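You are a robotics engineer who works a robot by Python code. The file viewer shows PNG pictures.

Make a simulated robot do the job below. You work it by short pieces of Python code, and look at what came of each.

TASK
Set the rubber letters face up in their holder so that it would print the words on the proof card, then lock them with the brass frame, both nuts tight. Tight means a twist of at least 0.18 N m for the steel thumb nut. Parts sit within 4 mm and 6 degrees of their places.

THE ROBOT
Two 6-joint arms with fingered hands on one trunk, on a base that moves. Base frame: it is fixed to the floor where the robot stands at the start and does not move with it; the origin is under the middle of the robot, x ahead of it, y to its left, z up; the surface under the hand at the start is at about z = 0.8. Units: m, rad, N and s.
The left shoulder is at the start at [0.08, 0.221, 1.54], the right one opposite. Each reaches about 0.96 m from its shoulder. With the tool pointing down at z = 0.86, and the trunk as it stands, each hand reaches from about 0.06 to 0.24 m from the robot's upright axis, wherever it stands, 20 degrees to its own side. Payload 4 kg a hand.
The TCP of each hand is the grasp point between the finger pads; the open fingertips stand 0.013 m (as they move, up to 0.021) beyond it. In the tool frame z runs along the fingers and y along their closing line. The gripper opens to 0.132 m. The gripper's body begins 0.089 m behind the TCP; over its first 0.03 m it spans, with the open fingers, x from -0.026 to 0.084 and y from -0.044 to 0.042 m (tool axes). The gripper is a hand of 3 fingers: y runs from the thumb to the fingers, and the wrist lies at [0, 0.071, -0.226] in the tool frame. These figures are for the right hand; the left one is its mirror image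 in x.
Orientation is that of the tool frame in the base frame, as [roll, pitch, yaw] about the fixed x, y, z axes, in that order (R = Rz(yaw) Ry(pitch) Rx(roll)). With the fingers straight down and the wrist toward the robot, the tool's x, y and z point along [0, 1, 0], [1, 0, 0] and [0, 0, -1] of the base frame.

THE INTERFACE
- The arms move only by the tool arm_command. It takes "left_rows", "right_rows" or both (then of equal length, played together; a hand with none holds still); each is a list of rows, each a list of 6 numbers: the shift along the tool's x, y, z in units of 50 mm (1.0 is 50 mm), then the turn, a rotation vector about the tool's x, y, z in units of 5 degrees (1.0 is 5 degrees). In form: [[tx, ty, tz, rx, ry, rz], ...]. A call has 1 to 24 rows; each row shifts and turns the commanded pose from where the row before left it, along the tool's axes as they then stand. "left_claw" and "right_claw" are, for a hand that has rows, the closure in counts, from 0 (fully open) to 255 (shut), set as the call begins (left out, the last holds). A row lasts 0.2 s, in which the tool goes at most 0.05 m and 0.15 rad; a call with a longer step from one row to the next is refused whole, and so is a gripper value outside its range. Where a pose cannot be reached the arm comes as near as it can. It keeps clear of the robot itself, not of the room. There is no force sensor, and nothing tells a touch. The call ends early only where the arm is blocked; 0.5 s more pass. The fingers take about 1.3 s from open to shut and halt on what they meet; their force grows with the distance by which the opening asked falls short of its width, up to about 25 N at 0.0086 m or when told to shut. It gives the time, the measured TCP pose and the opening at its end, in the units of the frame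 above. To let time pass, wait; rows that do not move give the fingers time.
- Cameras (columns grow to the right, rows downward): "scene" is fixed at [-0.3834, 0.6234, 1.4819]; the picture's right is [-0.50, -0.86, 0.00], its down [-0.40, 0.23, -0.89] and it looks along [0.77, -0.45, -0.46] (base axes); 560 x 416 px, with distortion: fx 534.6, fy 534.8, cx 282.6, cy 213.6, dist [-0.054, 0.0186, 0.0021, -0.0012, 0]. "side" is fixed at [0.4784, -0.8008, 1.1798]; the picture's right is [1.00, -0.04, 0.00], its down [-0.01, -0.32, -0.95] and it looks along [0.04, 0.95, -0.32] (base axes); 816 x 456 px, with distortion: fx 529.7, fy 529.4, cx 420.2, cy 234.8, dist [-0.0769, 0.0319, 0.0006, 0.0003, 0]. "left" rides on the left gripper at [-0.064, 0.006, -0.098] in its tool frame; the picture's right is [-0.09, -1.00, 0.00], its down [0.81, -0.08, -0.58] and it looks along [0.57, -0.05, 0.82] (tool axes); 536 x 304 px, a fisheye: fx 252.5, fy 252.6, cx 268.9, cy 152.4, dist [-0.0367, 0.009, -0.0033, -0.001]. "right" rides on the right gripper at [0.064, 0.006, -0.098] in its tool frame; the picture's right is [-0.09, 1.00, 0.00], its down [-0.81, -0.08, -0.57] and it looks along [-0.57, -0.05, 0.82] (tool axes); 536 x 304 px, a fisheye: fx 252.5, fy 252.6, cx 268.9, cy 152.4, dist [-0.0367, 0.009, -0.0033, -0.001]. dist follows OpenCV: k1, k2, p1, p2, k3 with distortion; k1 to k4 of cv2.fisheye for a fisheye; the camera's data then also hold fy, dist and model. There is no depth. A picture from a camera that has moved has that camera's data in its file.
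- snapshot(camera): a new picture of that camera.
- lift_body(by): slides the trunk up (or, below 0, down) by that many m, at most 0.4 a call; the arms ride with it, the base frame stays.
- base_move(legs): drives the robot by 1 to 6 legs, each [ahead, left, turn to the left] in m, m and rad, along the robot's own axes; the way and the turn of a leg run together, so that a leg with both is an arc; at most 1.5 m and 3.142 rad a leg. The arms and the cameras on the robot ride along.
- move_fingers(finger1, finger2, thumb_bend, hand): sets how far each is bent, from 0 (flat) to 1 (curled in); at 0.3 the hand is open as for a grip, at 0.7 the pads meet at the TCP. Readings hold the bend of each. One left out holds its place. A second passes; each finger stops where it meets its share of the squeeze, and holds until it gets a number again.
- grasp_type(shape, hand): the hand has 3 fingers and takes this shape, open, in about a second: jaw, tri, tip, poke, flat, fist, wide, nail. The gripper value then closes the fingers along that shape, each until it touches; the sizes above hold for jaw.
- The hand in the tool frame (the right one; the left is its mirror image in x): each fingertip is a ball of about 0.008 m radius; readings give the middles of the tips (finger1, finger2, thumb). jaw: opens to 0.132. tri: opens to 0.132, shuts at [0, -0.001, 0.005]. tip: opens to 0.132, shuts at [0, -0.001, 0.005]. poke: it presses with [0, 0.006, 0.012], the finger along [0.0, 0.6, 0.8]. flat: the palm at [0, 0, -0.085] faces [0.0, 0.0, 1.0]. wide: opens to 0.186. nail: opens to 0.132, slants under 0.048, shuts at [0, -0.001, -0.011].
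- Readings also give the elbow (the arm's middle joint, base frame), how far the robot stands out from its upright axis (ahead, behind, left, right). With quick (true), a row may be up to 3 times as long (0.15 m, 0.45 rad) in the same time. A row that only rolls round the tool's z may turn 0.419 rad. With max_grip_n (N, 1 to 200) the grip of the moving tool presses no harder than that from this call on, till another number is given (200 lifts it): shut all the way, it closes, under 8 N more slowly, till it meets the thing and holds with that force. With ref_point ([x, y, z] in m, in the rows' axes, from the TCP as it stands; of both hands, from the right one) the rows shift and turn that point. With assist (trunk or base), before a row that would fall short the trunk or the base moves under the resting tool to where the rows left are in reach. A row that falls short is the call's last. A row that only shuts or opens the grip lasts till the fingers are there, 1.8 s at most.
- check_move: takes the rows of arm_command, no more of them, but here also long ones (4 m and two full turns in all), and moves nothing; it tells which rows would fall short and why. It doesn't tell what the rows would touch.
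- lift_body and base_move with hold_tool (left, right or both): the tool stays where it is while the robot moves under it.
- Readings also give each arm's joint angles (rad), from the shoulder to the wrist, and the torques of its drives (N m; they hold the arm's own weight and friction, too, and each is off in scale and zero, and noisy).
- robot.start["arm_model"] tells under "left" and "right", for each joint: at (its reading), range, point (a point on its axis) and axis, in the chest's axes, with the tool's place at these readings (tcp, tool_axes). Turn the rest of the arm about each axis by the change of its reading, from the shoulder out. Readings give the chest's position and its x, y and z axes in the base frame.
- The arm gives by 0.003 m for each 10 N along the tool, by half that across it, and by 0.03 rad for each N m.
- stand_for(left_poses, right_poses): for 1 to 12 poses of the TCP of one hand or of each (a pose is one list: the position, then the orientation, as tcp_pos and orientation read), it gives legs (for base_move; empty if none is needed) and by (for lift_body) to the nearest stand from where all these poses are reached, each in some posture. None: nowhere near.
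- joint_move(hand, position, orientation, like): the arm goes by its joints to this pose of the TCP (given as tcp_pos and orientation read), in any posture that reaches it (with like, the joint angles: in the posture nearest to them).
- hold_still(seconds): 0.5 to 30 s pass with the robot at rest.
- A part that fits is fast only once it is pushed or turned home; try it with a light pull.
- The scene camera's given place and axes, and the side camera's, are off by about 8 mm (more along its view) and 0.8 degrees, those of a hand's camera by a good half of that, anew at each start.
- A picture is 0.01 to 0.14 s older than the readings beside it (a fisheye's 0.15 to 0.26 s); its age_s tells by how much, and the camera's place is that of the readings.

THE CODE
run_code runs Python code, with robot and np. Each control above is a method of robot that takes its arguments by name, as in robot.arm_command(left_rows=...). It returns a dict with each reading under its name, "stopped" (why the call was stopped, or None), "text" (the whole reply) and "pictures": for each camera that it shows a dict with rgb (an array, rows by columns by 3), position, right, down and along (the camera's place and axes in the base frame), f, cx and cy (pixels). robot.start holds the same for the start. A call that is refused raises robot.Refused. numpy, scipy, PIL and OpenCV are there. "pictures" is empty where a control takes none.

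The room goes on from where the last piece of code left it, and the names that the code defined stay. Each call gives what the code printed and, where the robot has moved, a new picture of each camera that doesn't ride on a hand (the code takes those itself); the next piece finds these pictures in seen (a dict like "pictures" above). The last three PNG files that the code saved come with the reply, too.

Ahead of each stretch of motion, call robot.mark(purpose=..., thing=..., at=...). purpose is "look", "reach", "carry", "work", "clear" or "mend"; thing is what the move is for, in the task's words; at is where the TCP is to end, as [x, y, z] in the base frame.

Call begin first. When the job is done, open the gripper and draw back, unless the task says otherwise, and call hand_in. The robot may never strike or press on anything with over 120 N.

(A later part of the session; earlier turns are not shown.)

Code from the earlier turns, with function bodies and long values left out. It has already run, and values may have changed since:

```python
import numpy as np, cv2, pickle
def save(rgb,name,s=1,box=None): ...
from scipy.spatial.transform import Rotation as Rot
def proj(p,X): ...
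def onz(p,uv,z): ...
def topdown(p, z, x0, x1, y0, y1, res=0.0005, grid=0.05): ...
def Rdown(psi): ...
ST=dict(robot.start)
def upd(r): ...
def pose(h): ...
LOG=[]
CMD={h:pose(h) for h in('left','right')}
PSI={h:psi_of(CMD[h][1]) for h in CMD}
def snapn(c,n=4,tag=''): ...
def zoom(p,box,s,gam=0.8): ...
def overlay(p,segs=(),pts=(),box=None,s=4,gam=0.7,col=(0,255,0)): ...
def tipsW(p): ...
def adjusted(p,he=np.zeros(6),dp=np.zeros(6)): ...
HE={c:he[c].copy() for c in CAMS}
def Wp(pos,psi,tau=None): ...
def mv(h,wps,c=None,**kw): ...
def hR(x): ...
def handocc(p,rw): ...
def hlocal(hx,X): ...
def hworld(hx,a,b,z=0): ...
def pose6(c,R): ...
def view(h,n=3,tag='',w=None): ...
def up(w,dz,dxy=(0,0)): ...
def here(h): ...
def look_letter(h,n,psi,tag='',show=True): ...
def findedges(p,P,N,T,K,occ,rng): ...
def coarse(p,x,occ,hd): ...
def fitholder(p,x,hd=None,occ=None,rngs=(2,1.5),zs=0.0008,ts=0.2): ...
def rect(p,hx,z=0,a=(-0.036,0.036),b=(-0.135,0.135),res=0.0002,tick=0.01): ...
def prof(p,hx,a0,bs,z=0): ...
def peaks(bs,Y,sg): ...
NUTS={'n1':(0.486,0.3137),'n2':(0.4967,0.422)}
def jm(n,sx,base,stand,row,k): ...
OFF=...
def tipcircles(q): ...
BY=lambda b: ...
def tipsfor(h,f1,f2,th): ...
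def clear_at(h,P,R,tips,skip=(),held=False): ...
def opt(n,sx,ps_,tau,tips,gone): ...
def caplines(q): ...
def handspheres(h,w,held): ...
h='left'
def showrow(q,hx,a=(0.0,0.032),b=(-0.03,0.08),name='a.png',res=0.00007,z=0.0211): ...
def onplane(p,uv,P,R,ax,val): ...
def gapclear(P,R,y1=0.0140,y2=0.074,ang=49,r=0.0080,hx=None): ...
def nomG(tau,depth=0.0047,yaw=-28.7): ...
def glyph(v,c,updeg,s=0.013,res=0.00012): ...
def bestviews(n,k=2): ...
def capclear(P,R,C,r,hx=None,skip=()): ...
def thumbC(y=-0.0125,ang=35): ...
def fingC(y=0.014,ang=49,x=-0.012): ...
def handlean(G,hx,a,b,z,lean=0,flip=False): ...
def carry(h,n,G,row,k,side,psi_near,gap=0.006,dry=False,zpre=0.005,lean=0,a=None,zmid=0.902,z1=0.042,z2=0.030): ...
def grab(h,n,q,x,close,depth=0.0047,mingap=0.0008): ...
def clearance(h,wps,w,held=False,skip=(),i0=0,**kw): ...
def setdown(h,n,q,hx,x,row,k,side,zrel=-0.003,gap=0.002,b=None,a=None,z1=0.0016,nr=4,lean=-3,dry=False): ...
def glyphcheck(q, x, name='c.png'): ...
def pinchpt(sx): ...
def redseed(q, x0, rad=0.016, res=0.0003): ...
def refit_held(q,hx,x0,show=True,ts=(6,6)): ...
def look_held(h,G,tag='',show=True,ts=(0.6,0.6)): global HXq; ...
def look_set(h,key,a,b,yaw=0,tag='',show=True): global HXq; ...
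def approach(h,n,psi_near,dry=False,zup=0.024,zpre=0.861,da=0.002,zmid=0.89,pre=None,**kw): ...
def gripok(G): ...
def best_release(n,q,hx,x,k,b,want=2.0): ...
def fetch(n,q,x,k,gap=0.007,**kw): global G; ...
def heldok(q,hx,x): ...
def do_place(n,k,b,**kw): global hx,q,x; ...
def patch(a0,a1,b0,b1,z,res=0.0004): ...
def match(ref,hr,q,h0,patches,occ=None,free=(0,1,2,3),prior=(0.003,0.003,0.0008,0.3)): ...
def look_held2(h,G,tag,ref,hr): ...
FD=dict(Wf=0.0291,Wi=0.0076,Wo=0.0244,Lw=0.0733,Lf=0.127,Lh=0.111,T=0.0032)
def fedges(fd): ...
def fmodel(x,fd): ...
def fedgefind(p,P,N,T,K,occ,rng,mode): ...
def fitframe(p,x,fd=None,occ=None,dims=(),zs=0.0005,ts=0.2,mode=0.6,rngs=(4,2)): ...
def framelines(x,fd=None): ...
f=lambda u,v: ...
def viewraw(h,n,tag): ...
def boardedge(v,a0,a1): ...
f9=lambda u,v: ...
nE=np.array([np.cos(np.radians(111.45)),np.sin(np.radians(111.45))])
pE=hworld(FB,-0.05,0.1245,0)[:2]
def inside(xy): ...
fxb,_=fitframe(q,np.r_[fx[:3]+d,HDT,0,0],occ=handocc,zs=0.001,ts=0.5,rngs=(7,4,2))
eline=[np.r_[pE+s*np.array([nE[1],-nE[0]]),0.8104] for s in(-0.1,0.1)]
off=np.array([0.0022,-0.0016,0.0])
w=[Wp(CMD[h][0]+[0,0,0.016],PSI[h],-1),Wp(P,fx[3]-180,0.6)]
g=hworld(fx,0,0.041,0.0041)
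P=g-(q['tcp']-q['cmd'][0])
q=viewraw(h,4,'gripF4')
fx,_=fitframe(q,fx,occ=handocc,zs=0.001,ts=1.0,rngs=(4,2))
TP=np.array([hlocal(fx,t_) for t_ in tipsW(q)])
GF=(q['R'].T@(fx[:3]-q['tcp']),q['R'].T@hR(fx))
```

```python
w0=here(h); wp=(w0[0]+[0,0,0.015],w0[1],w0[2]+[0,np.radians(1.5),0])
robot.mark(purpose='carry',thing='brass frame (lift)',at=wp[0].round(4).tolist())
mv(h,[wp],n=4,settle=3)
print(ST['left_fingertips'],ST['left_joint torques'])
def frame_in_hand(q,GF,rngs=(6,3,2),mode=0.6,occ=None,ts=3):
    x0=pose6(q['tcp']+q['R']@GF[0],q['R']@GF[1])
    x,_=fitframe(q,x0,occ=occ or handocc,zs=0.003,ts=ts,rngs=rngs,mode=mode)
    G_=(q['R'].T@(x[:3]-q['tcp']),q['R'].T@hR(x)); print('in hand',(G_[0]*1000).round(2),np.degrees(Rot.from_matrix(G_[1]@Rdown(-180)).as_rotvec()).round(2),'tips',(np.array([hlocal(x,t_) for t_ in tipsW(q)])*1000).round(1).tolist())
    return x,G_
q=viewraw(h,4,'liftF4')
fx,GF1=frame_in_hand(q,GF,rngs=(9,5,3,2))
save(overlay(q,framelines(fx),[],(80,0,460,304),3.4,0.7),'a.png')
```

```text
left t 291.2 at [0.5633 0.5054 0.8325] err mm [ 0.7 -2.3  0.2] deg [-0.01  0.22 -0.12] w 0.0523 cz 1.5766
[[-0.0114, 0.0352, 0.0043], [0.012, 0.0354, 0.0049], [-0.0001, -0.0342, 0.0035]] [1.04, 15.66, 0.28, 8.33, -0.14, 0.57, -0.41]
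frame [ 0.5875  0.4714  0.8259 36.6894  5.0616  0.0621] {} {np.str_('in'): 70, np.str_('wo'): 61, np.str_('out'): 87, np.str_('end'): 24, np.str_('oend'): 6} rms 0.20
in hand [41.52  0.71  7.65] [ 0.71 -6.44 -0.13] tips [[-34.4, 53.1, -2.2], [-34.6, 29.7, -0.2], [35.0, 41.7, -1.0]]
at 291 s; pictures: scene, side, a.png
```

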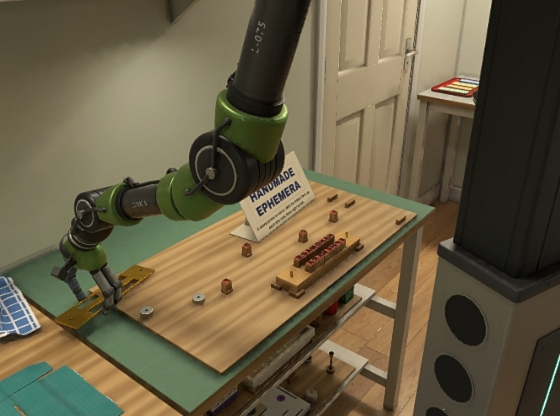

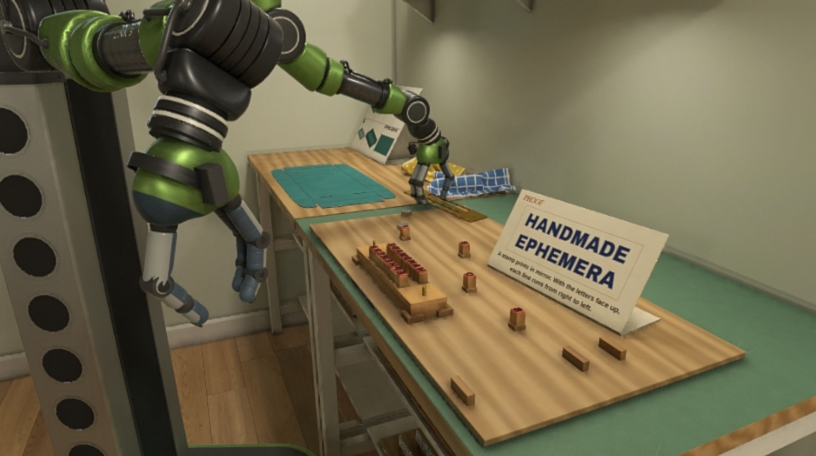

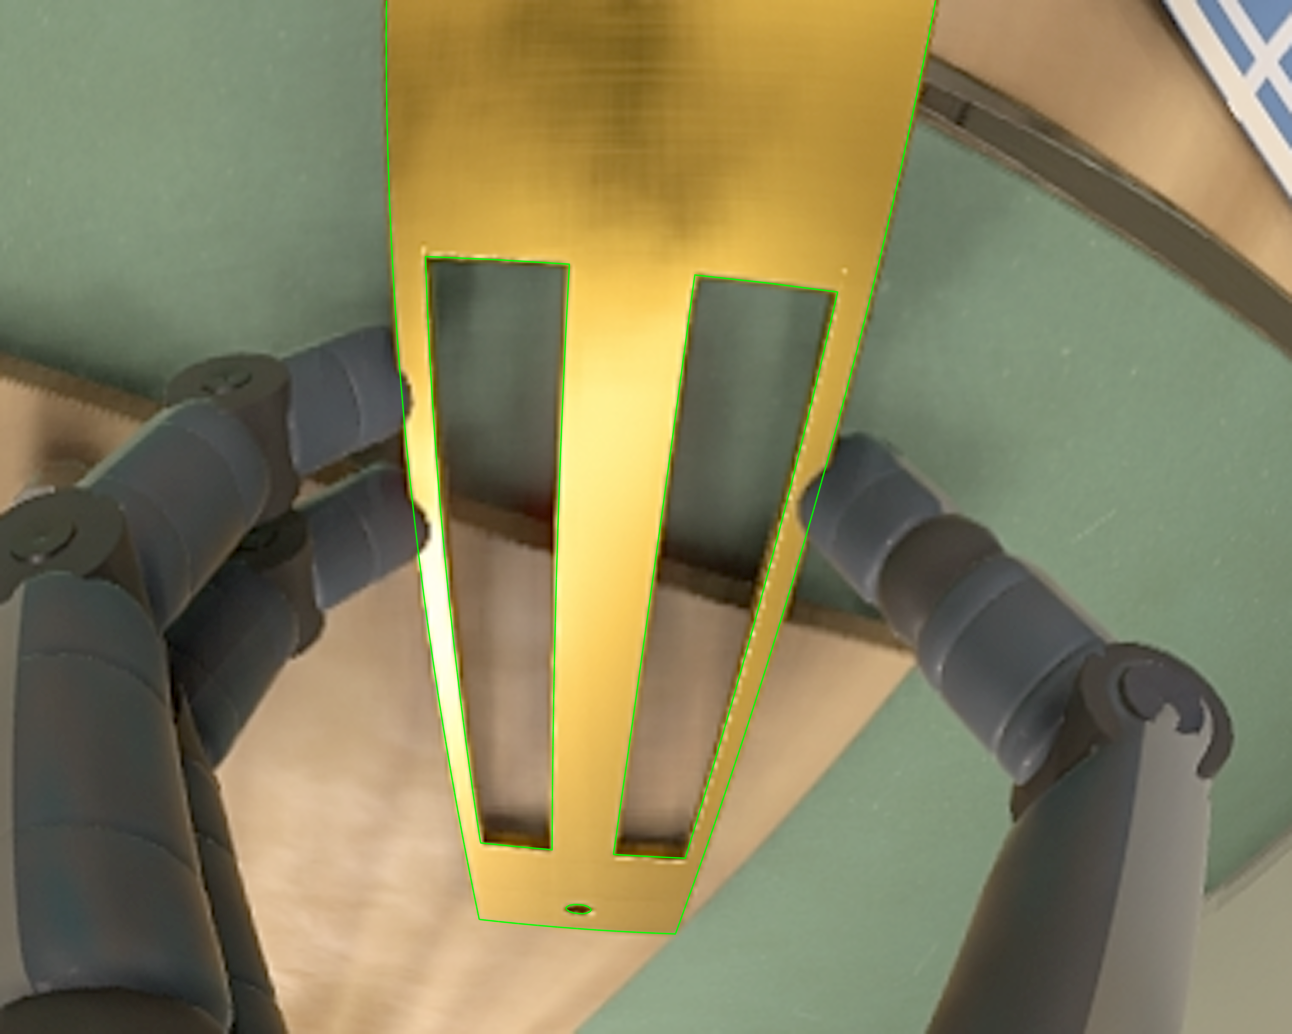

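```python
q=viewraw(h,6,'liftF4b')
fx,GF2=frame_in_hand(q,GF1,rngs=(4,2))
print('ends top z',hworld(fx,0,-0.127,0)[2],hworld(fx,0,0.127,0)[2])
pd=adjusted(snapn('side',12),HE['side']); ps=adjusted(snapn('scene',12),HE['scene'])
save(np.hstack([zoom(pd,(410,180,500,235),9,0.7),zoom(ps,(50,255,170,335),6.19,0.7)[:495]]),'b.png')
qg=[p for p in LOG if p['tag']=='gripF4'][-1]['view']
save(np.hstack([zoom(v,(170,85,240,175),5,0.5) for v in(qg,q)]+[zoom(v,(300,105,370,195),5,0.5) for v in(qg,q)]),'a.png')
```

```text
frame [ 0.5875  0.4714  0.8259 36.6812  5.0652  0.0986] {} {np.str_('in'): 70, np.str_('wo'): 61, np.str_('out'): 89, np.str_('end'): 24, np.str_('oend'): 6} rms 0.20
in hand [41.51  0.71  7.64] [ 0.68 -6.44 -0.13] tips [[-34.4, 53.1, -2.2], [-34.6, 29.7, -0.2], [35.0, 41.7, -1.0]]
ends top z 0.8146535202030712 0.8370789835967752
at 291 s; pictures: b.png, a.png
```

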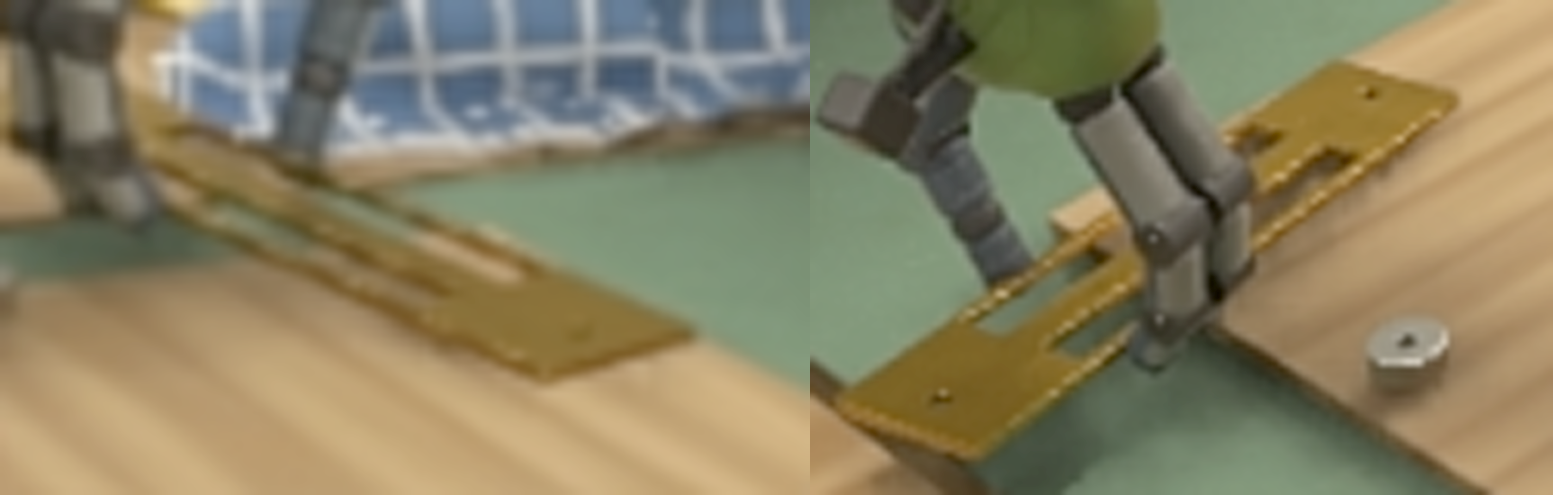

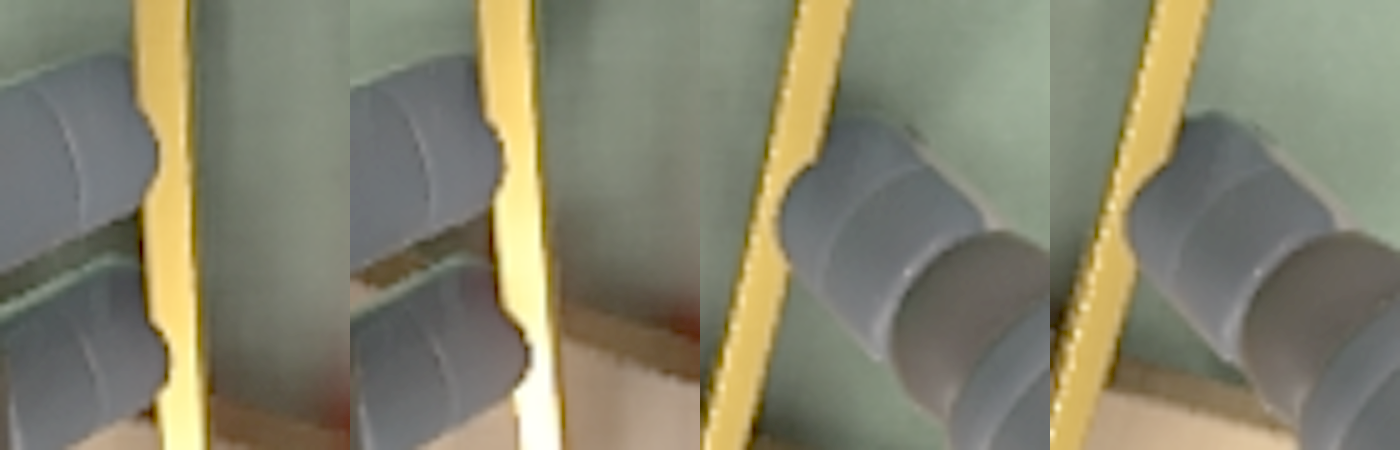

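```python
import inspect
print(pose('left'), CMD['left'] if isinstance(CMD,dict) else CMD, PSI)
print(ST.keys())
```

```text
(array([0.5633, 0.5054, 0.8325]), array([[ 0.59605784, -0.80293432,  0.00339478],
       [-0.80258281, -0.59591261, -0.027368  ],
       [ 0.0239977 ,  0.01358832, -0.99961966]])) (array([0.56260635, 0.50771402, 0.83229594]), array([[ 0.59764618, -0.80172716,  0.0072526 ],
       [-0.80133254, -0.59759846, -0.02724409],
       [ 0.02617647,  0.01047059, -0.9996025 ]])) {'left': np.float64(-143.29171194824931), 'right': np.float64(54.041589695888945)}
dict_keys(['stopped', 'text', 'time_s', 'left_tcp_pos', 'left_orientation', 'left_grip_width', 'left_shape', 'left_bend', 'left_fingertips', 'left_joint angles', 'left_joint torques', 'left_elbow', 'right_tcp_pos', 'right_orientation', 'right_grip_width', 'right_shape', 'right_bend', 'right_fingertips', 'right_joint angles', 'right_joint torques', 'right_elbow', 'trunk travel left (down, up)', 'robot x, y, heading', 'stands out', 'chest position', 'chest axes', 'pictures', 'arm_model', "left joints allow a turn about the tool's z of", "right joints allow a turn about the tool's z of"])
at 291 s; pictures: none, as the robot has not moved
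```

```python
q=viewraw('left',3,'fr_hold0')
from PIL import Image
Image.fromarray(q['rgb'].astype(np.uint8)).resize((1072,608),Image.LANCZOS).save('a.png')
ps=robot.snapshot(camera='scene'); pd_=robot.snapshot(camera='side')
a=ps['pictures']['scene']['rgb']; b=pd_['pictures']['side']['rgb']
Image.fromarray(a).resize((1120,832),Image.LANCZOS).save('b.png')
Image.fromarray(b).resize((1632,912),Image.LANCZOS).save('c.png')
print(ST['text'])
```

```text
time_s: 291.2
left_tcp_pos: [0.5633, 0.5054, 0.8325]
left_orientation: [3.128, -0.024, -0.932]
left_grip_width: 0.0523
left_shape: jaw
left_bend: [0.54, 0.54, 0.54]
left_fingertips: [[-0.0114, 0.0352, 0.0043], [0.012, 0.0354, 0.0049], [-0.0001, -0.0342, 0.0035]]
left_joint angles: [0.471, 0.194, 0.0, 1.014, -0.166, -0.532, -2.857]
left_joint torques: [1.04, 15.66, 0.28, 8.33, -0.14, 0.57, -0.41]
left_elbow: [0.2306, 0.3277, 1.2142]
right_tcp_pos: [0.3062, -0.3428, 0.961]
right_orientation: [3.002, -0.002, 2.515]
right_grip_width: 0.0431
right_shape: fingers
right_bend: [0.55, 0.61, 0.6]
right_fingertips: [[0.0116, 0.0331, 0.0045], [-0.0114, 0.0234, 0.0052], [-0.0007, -0.0237, 0.0034]]
right_joint angles: [0.667, -0.374, 0.0, 1.998, -0.555, -1.599, -1.63]
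right_joint torques: [-0.73, 0.59, -2.19, 7.27, -0.59, -0.3, -0.08]
right_elbow: [0.0561, -0.0972, 1.217]
left joints allow a turn about the tool's z of: [0.0, -1.571]
trunk travel left (down, up): [-0.829, 0.011]
robot x, y, heading: [0.0557, 0.0599, 0.006]
stands out: [0.574, 0.29, 0.523, 0.464]
chest position: [0.0592, 0.0585, 1.5766]
chest axes: [[1.0, 0.0045, -0.0016], [-0.0045, 1.0, -0.0006], [0.0016, 0.0006, 1.0]]
at 291 s; pictures: a.png, b.png, c.png
```

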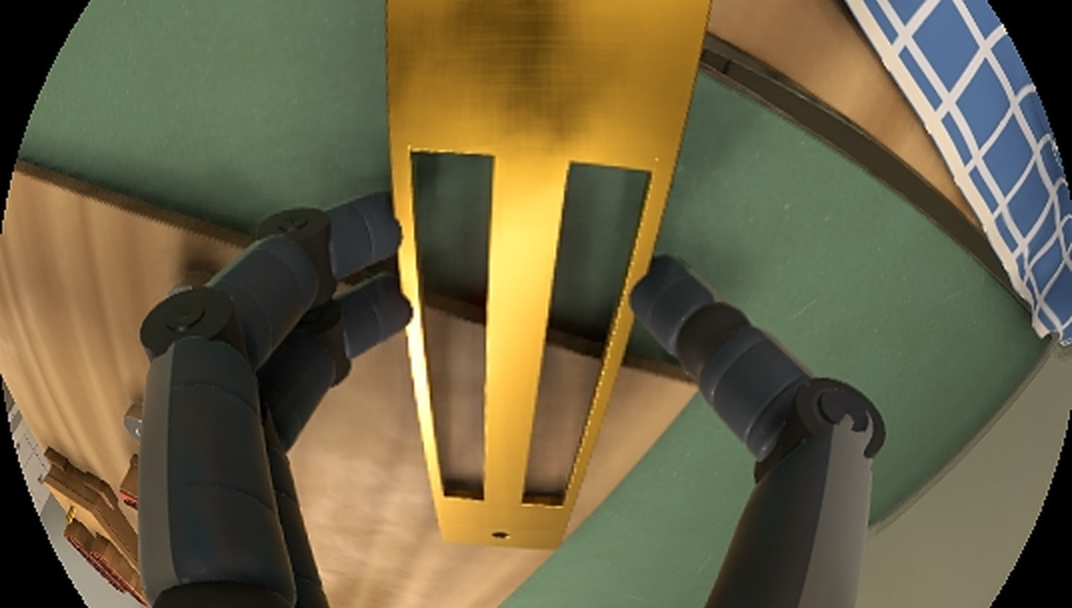

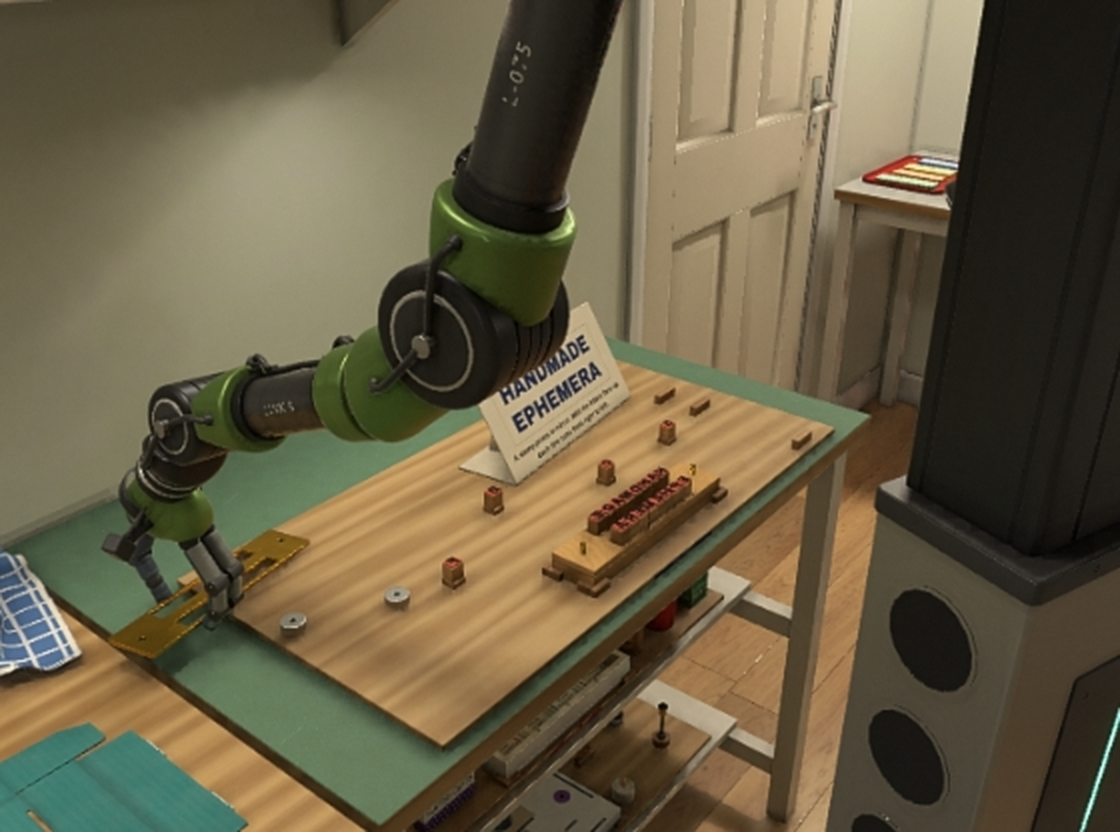

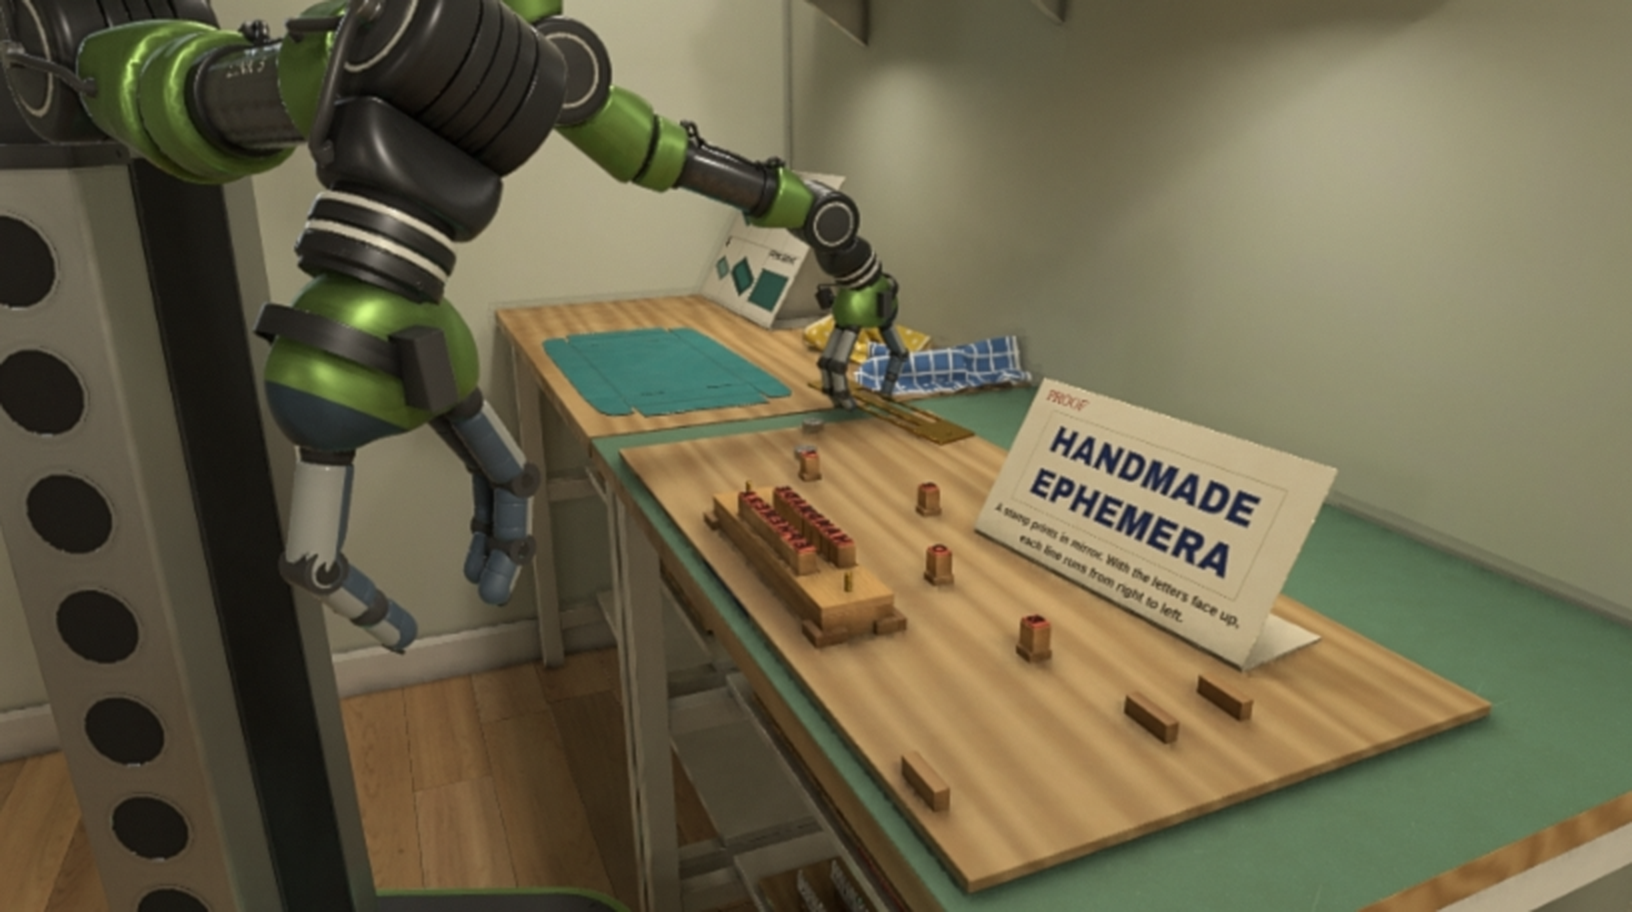

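```python
h='left'
w0=here(h); print(w0)
w1=(w0[0]+np.array([0,0,0.003]),w0[1],w0[2]+np.array([0,np.radians(5),0]))
print(mv(h,[w1],dry=True))
robot.mark(purpose='carry',thing='brass frame',at=[float(x) for x in w1[0]])
mv(h,[w1],n=4,settle=2)
q=viewraw(h,3,'fr_hold1')
fx3,GF3=frame_in_hand(q,GF2,rngs=(12,6,3,2))
print(ST['left_fingertips'],ST['left_joint torques'])
Image.fromarray(q['rgb'].astype(np.uint8)).resize((1072,608),Image.LANCZOS).save('a.png')
```

```text
(array([0.56260635, 0.50771402, 0.83229594]), np.float64(-143.2995658400972), array([-0.01047018,  0.02618066, -0.00013707]))
left rows 2 least margin -0.011 joint 6 row 1 jump 0.10 end [ 0.52  0.19  0.    1.01  0.03 -0.51 -3.01] min q4 1.01
every row is in reach
left rows 4 least margin -0.011 joint 6 row 3 jump 0.07 end [ 0.52  0.19  0.    1.01  0.03 -0.51 -3.01] min q4 1.00
Traceback (most recent call last):
  File "code161", line 7, in <module>
    mv(h,[w1],n=4,settle=2)
    ~~^^^^^^^^^^^^^^^^^^^^^
  File "code33", line 28, in mv
    def mv(h,wps,c=None,**kw): return go(**{h:wps,h[0]+'c':c},**kw)
                                      ~~^^^^^^^^^^^^^^^^^^^^^^^^^^^
  File "code33", line 14, in go
    if bad and not force: raise Exception('out of reach')
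                          ^^^^^^^^^^^^^^^^^^^^^^^^^^^^^^^
Exception: out of reach
at 291 s; pictures: scene, side
```

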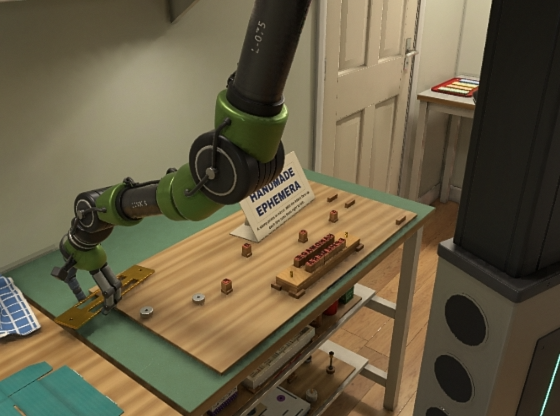

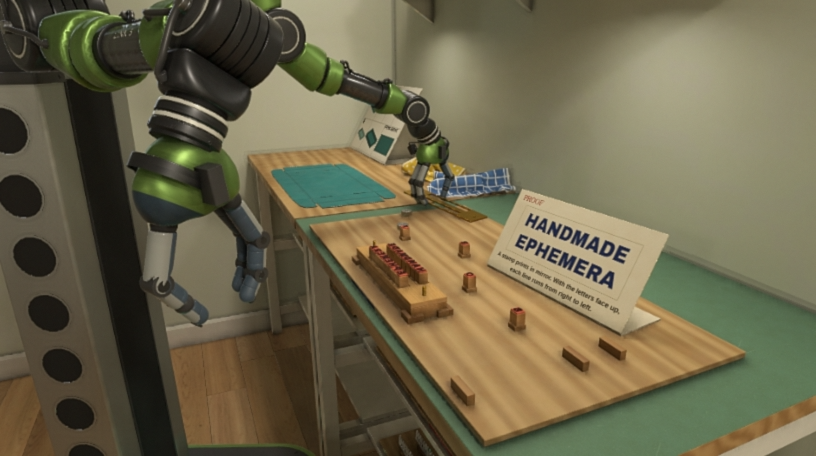

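```python
w1=(w0[0]+np.array([0,0,0.004]),w0[1]+1.0,w0[2]+np.array([0,np.radians(4),0]))
print(mv(h,[w1],dry=True))
robot.mark(purpose='carry',thing='brass frame',at=[float(x) for x in w1[0]])
mv(h,[w1],n=4,settle=2)
q=viewraw(h,3,'fr_hold1')
fx3,GF3=frame_in_hand(q,GF2,rngs=(12,6,3,2))
print(ST['left_fingertips'],ST['left_joint torques'])
Image.fromarray(q['rgb'].astype(np.uint8)).resize((1072,608),Image.LANCZOS).save('a.png')
```

```text
left rows 2 least margin 0.058 joint 6 row 1 jump 0.06 end [ 0.51  0.19  0.    1.02 -0.03 -0.52 -2.94] min q4 1.01
every row is in reach
left t 293.0 at [0.5645 0.5065 0.8367] err mm [ 1.9 -1.2  0.4] deg [ 0.11 -0.05  0.31] w 0.0129 cz 1.5766
frame [ 0.5868  0.4688  0.8329 39.5622 -0.3165 -1.8906] {} {np.str_('in'): 2, np.str_('wo'): 13, np.str_('out'): 38, np.str_('end'): 2, np.str_('oend'): 1} rms 0.12
in hand [42.9   5.59  7.95] [ 2.46 -5.14 -1.46] tips [[-7.0, 54.7, -1.4], [-7.5, 32.2, 0.6], [19.7, 42.5, 1.4]]
[[-0.0115, 0.014, 0.0048], [0.0111, 0.014, 0.0048], [0.0002, -0.0129, 0.0019]] [1.41, 13.01, 0.58, 7.95, -0.14, 0.36, -0.36]
at 293 s; pictures: scene, side, a.png
```

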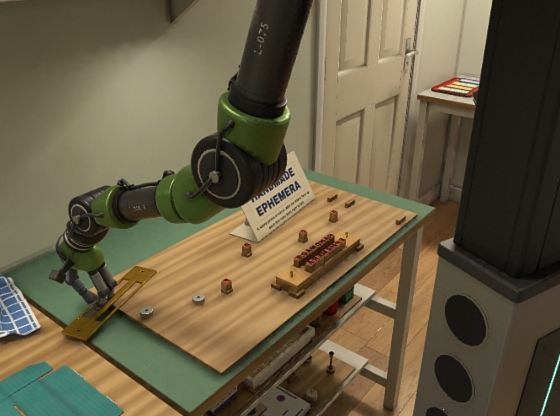

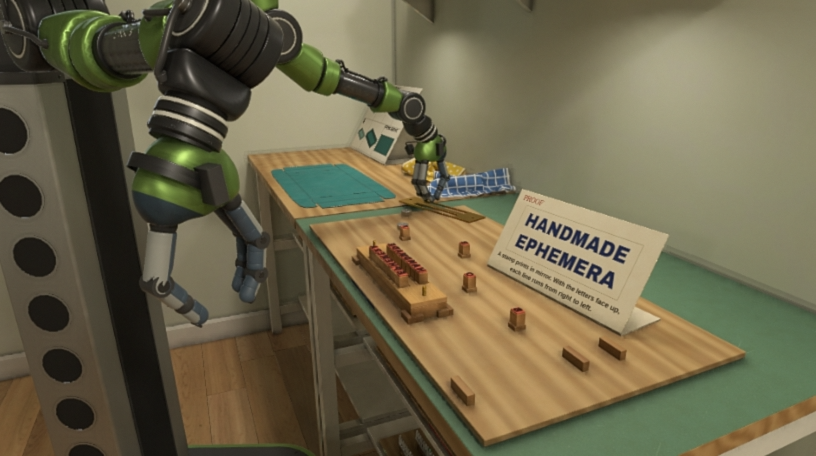

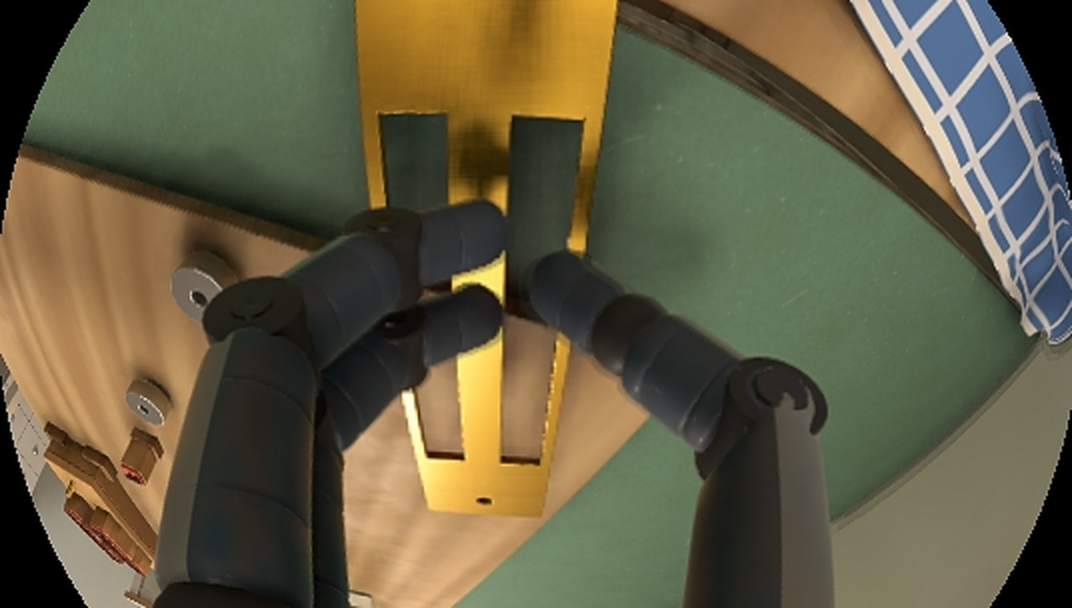

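```python
print(fx, FD, pE, nE)
q=viewraw(h,3,'fr_drop')
print(ST['left_fingertips'],ST['left_grip_width'],ST['time_s'])
Image.fromarray(q['rgb'].astype(np.uint8)).resize((1072,608),Image.LANCZOS).save('a.png')
```

```text
[ 0.58749916  0.4714495   0.82586625 36.68117415  5.06519764  0.09855465] {'Wf': 0.029, 'Wi': 0.0074, 'Wo': 0.0248, 'Lw': 0.0733, 'Lf': 0.127, 'Lh': 0.111, 'T': 0.0032} [0.55229127 0.46827452] [-0.36568914  0.93073705]
[[-0.0115, 0.014, 0.0048], [0.0111, 0.014, 0.0048], [0.0002, -0.0129, 0.0019]] 0.0129 293.0
at 293 s; pictures: a.png
```

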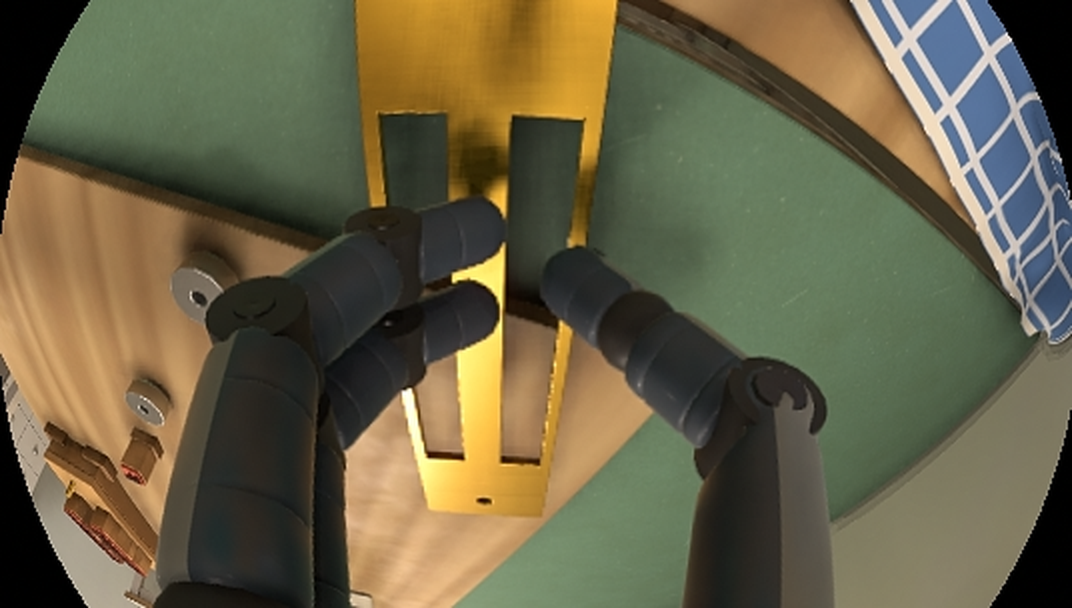

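```python
for x0 in ([0.586,0.473,0.8136,36.7,0,0],):
    x,_=fitframe(q,np.array(x0),occ=handocc,zs=0.002,ts=1,rngs=(12,8,4,2))
fx=x
print(inside(fx[:2]))
Image.fromarray(overlay(q,framelines(fx),s=2)).save('a.png')
Image.fromarray(topdown(q,0.8136,0.42,0.72,0.30,0.64,res=0.0004)).save('b.png')
print(robot.start['text'][:3000] if 'text' in robot.start else '')
```

```text
frame [ 0.5798  0.4671  0.8139 39.4192  0.0178  0.7398] {} {np.str_('in'): 48, np.str_('wo'): 44, np.str_('out'): 84, np.str_('end'): 24, np.str_('oend'): 10} rms 0.16
0.011185746114119976
time_s: 0.0
left_tcp_pos: [0.2224, 0.7509, 1.0199]
left_orientation: [-3.14, 0.002, 1.571]
left_grip_width: 0.1316
left_shape: jaw
left_bend: [0.3, 0.3, 0.3]
left_fingertips: [[-0.0121, 0.0735, 0.0055], [0.0121, 0.0739, 0.0047], [0.0, -0.0744, 0.0041]]
left_joint angles: [1.19, 0.536, 0.0, 1.176, -0.688, -1.922, -1.365]
left_joint torques: [1.73, 19.9, -0.36, 7.69, -0.74, -0.29, -0.39]
left_elbow: [0.1611, 0.4278, 1.2386]
right_tcp_pos: [0.6516, -0.0674, 1.021]
right_orientation: [-3.139, 0.001, 1.572]
right_grip_width: 0.1318
right_shape: jaw
right_bend: [0.3, 0.3, 0.3]
right_fingertips: [[0.0123, 0.0737, 0.0048], [-0.0117, 0.0743, 0.0049], [0.0001, -0.0749, 0.0044]]
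right_joint angles: [-0.232, 0.983, 0.0, 0.356, 0.166, -2.018, 0.251]
right_joint torques: [-0.64, 22.2, -1.74, 6.44, -0.07, -0.81, -0.06]
right_elbow: [0.4055, -0.1444, 1.367]
trunk travel left (down, up): [-0.792, 0.048]
robot x, y, heading: [0.0017, 0.0013, -0.001]
stands out: [0.784, 0.29, 0.797, 0.304]
chest position: [0.0037, 0.0017, 1.5393]
chest axes: [[1.0, 0.0, -0.0027], [0.0, 1.0, -0.0019], [0.0027, 0.0019, 1.0]]
at 293 s; pictures: a.png, b.png
```

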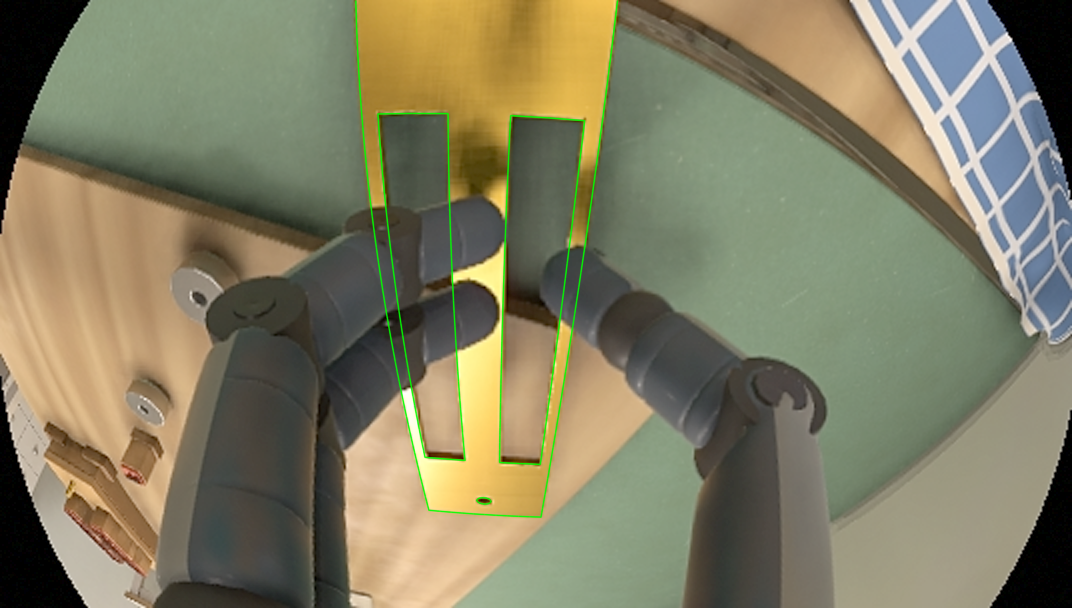

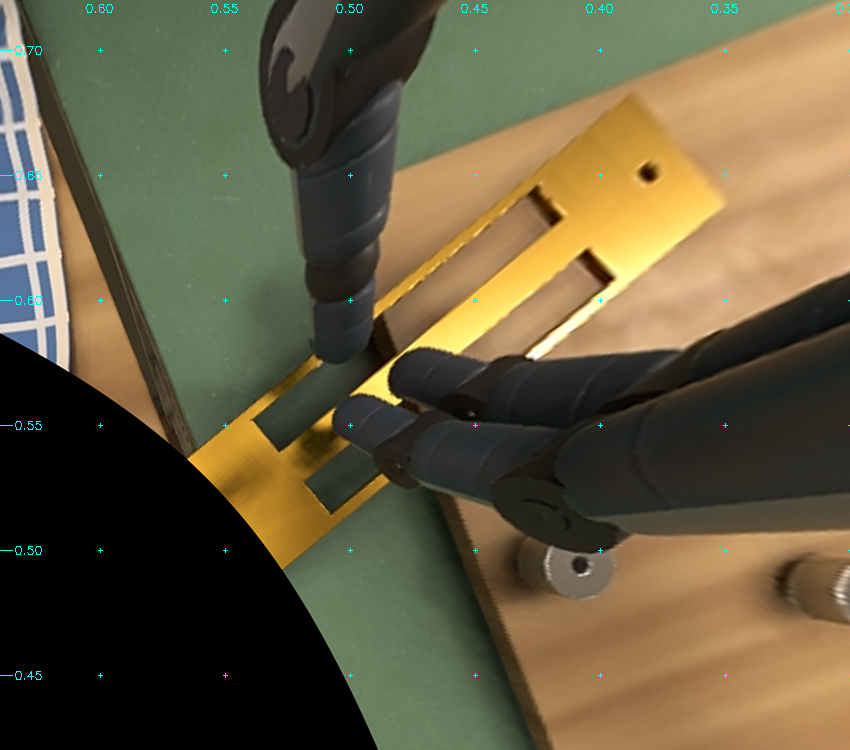

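```python
print(OFF, NUTS)
im=zoom(q,(70,110,130,170),12,0.8); Image.fromarray(im).save('a.png')
im=topdown(q,0.822,0.46,0.53,0.28,0.46,res=0.00015,grid=0.01); Image.fromarray(im).save('b.png')
print([k for k in (LOG.keys() if isinstance(LOG,dict) else range(len(LOG)))][-20:])
```

```text
{'left': array([ 0.00104236, -0.00177249,  0.0004489 ]), 'right': array([ 0.00055, -0.00085, -0.0006 ])} {'n1': (0.486, 0.3137), 'n2': (0.4967, 0.422)}
[155, 156, 157, 158, 159, 160, 161, 162, 163, 164, 165, 166, 167, 168, 169, 170, 171, 172, 173, 174]
at 293 s; pictures: a.png, b.png
```

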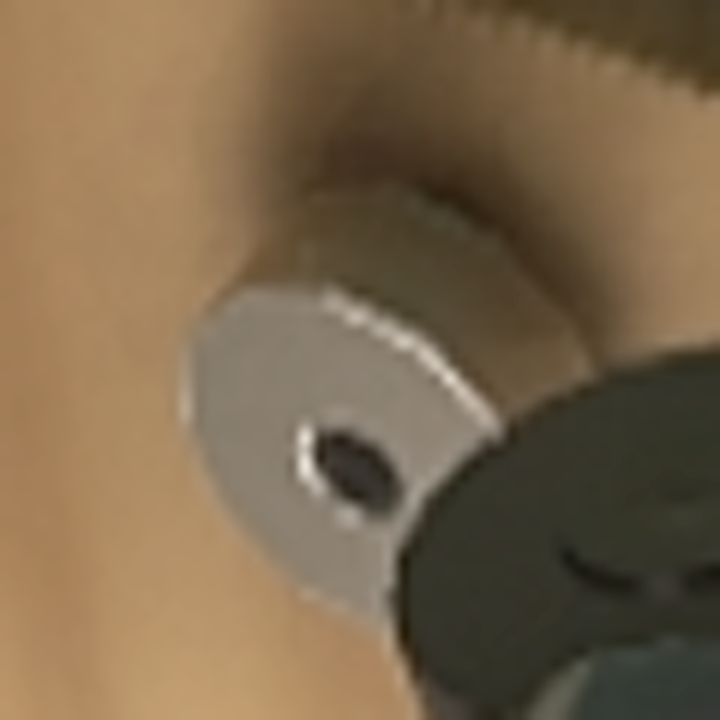

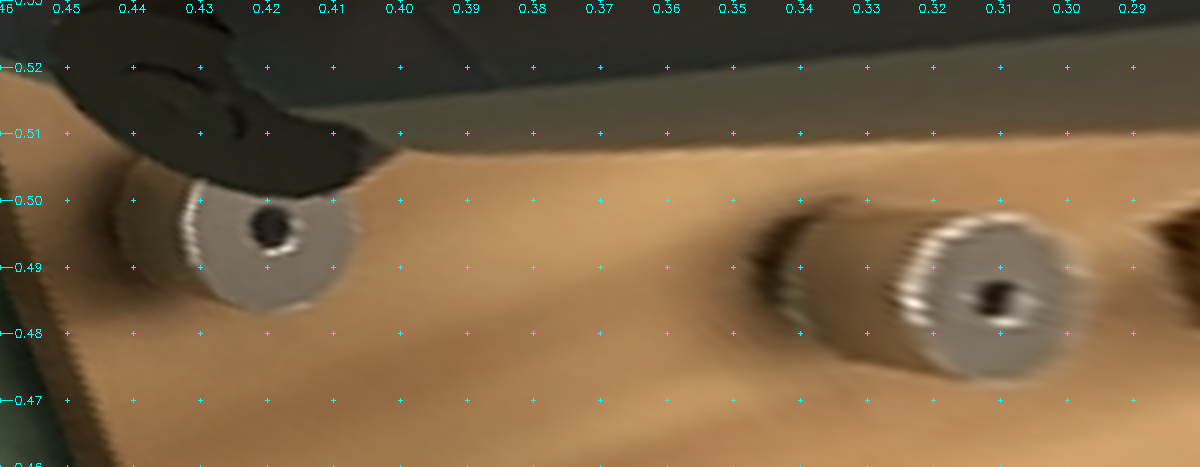

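```python
def nutlines(c,r=0.013,hh=0.010,zb=0.8104,ri=0.0032):
    t=np.linspace(0,2*np.pi,49); circ=lambda r,z:np.c_[c[0]+r*np.cos(t),c[1]+r*np.sin(t),np.full_like(t,z)]
    return [circ(r,zb+hh),circ(r,zb),circ(ri,zb+hh)]
cand=[]
for k in range(len(LOG)):
    p=LOG[k]; v=p.get('view') if isinstance(p,dict) else None
    if v is None: continue
    X=np.array([0.496,0.419,0.82]); uv=proj(v,X); d=np.linalg.norm(X-v['position'])
    if 0<uv[0]<536 and 0<uv[1]<304 and np.hypot(uv[0]-269,uv[1]-152)<250 and d<0.25: cand.append((k,p.get('tag'),d.round(3),uv.round(0),v['position'].round(3)))
for c_ in cand: print(c_)
tiles=[]
for k,tag,d,uv,_ in cand[-15:]:
    v=LOG[k]['view']; b=(int(uv[0])-30,int(uv[1])-30,int(uv[0])+30,int(uv[1])+30)
    if b[0]<0 or b[1]<0 or b[2]>536 or b[3]>304: continue
    im=overlay(v,nutlines((0.4955,0.4175)),box=b,s=5); cv2.putText(im,str(k),(4,16),0,0.6,(255,255,0),1); tiles.append(im)
while len(tiles)%5: tiles.append(np.zeros_like(tiles[0]))
Image.fromarray(np.vstack([np.hstack(tiles[i:i+5]) for i in range(0,len(tiles),5)])).save('a.png')
```

```text
(70, 'look', np.float64(0.225), array([275., 103.]), array([0.433, 0.355, 1.027]))
(72, 'preA2', np.float64(0.212), array([206., 200.]), array([0.406, 0.286, 0.959]))
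(73, 'atA2', np.float64(0.196), array([191., 218.]), array([0.408, 0.286, 0.935]))
(74, 'gripA2', np.float64(0.196), array([191., 218.]), array([0.408, 0.286, 0.935]))
(112, 'preM2', np.float64(0.185), array([310., 186.]), array([0.596, 0.346, 0.957]))
(113, 'atM2', np.float64(0.167), array([320., 204.]), array([0.588, 0.341, 0.936]))
(114, 'gripM2', np.float64(0.167), array([319., 203.]), array([0.588, 0.341, 0.936]))
(118, 'preE3', np.float64(0.155), array([196.,  69.]), array([0.504, 0.349, 0.959]))
(119, 'atE3', np.float64(0.136), array([176.,  85.]), array([0.502, 0.346, 0.935]))
(120, 'gripE3', np.float64(0.137), array([176.,  84.]), array([0.501, 0.346, 0.935]))
(130, 'preP', np.float64(0.23), array([259., 231.]), array([0.607, 0.273, 0.958]))
(131, 'atP', np.float64(0.216), array([260., 252.]), array([0.605, 0.272, 0.935]))
(132, 'gripP', np.float64(0.216), array([260., 253.]), array([0.606, 0.272, 0.934]))
(164, 'dragF2', np.float64(0.143), array([ 53., 127.]), array([0.546, 0.522, 0.906]))
(165, 'preF4', np.float64(0.187), array([109., 148.]), array([0.525, 0.556, 0.944]))
(166, 'atF4', np.float64(0.169), array([ 88., 171.]), array([0.525, 0.555, 0.915]))
(167, 'gripF4', np.float64(0.168), array([ 88., 173.]), array([0.525, 0.555, 0.914]))
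(168, 'liftF4', np.float64(0.178), array([101., 157.]), array([0.523, 0.557, 0.928]))
(169, 'liftF4b', np.float64(0.178), array([101., 157.]), array([0.523, 0.557, 0.928]))
(172, 'fr_hold0', np.float64(0.178), array([101., 157.]), array([0.523, 0.557, 0.928]))
(173, 'fr_hold1', np.float64(0.18), array([100., 147.]), array([0.518, 0.562, 0.928]))
(174, 'fr_drop', np.float64(0.18), array([100., 147.]), array([0.518, 0.562, 0.928]))
at 293 s; pictures: a.png
```

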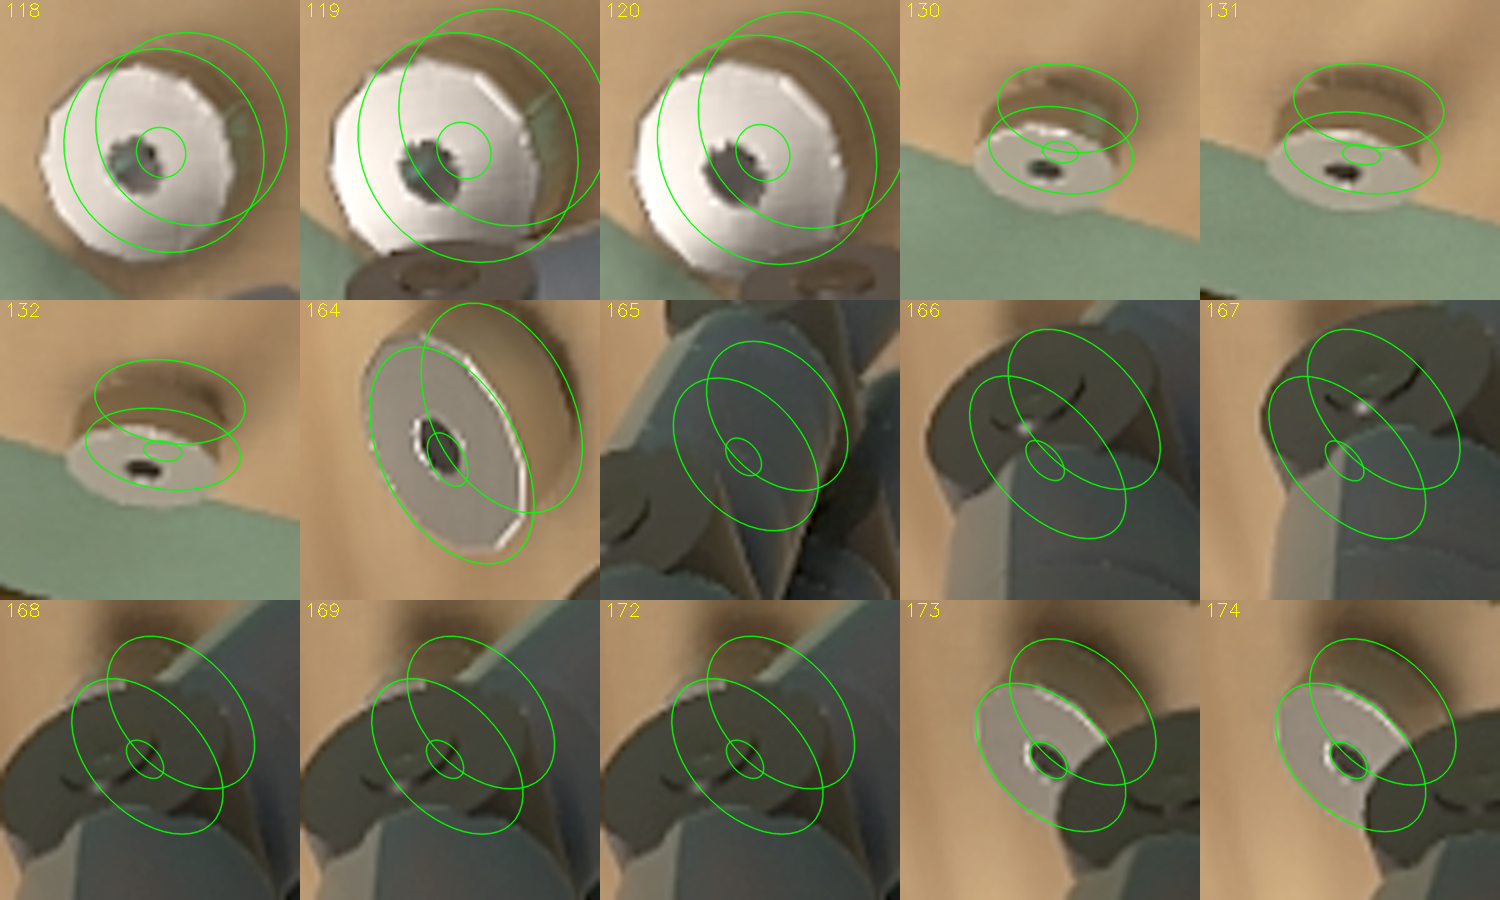

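```python
obs={119:(171.6,89.0),118:(192.6,71.8),131:(258.2,256.0),164:(50.2,126.2),174:(98.8,149.0)}
from scipy.optimize import least_squares
for k in obs: print(k, LOG[k]['view']['tcp'], LOG[k]['view']['cmd'][0], LOG[k].get('tcp'))
r=least_squares(lambda X:np.concatenate([proj(LOG[k]['view'],X)-np.array(u) for k,u in obs.items()]),[0.496,0.42,0.82]); print(r.x,r.fun.round(1))
for k in obs: print(k,[onz(LOG[k]['view'],np.array(obs[k]),z).round(4) for z in(0.8204,0.8224)])
```

```text
119 [0.45348081 0.38862411 0.83838486] [0.45182367 0.38995807 0.83807239] [0.4531 0.3882 0.8389]
118 [0.45429036 0.38999852 0.86165   ] [0.45225242 0.39090836 0.86185266] [0.4545 0.3904 0.8623]
131 [0.57289514 0.32709142 0.83788486] [0.5710722  0.32875213 0.83761186] [0.5734 0.3271 0.8379]
164 [0.5895 0.4748 0.8095] [0.58541796 0.47715989 0.80660221] [0.5895 0.4748 0.8095]
174 [0.5645 0.5065 0.8367] [0.56260635 0.50771402 0.83629594] [0.5645 0.5065 0.8367]
[0.4957449  0.42069655 0.82282099] [ 0.3 -0.1 -0.7  0.6  0.5 -0.1  0.4  0.7  0.  -0.6]
119 [array([0.4957, 0.4225, 0.8204]), array([0.4958, 0.4212, 0.8224])]
118 [array([0.4957, 0.4214, 0.8204]), array([0.4958, 0.4203, 0.8224])]
131 [array([0.4936, 0.4244, 0.8204]), array([0.4955, 0.4217, 0.8224])]
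164 [array([0.494 , 0.418 , 0.8204]), array([0.4952, 0.4204, 0.8224])]
174 [array([0.4953, 0.4169, 0.8204]), array([0.4958, 0.4196, 0.8224])]
at 293 s; pictures: none, as the robot has not moved
```

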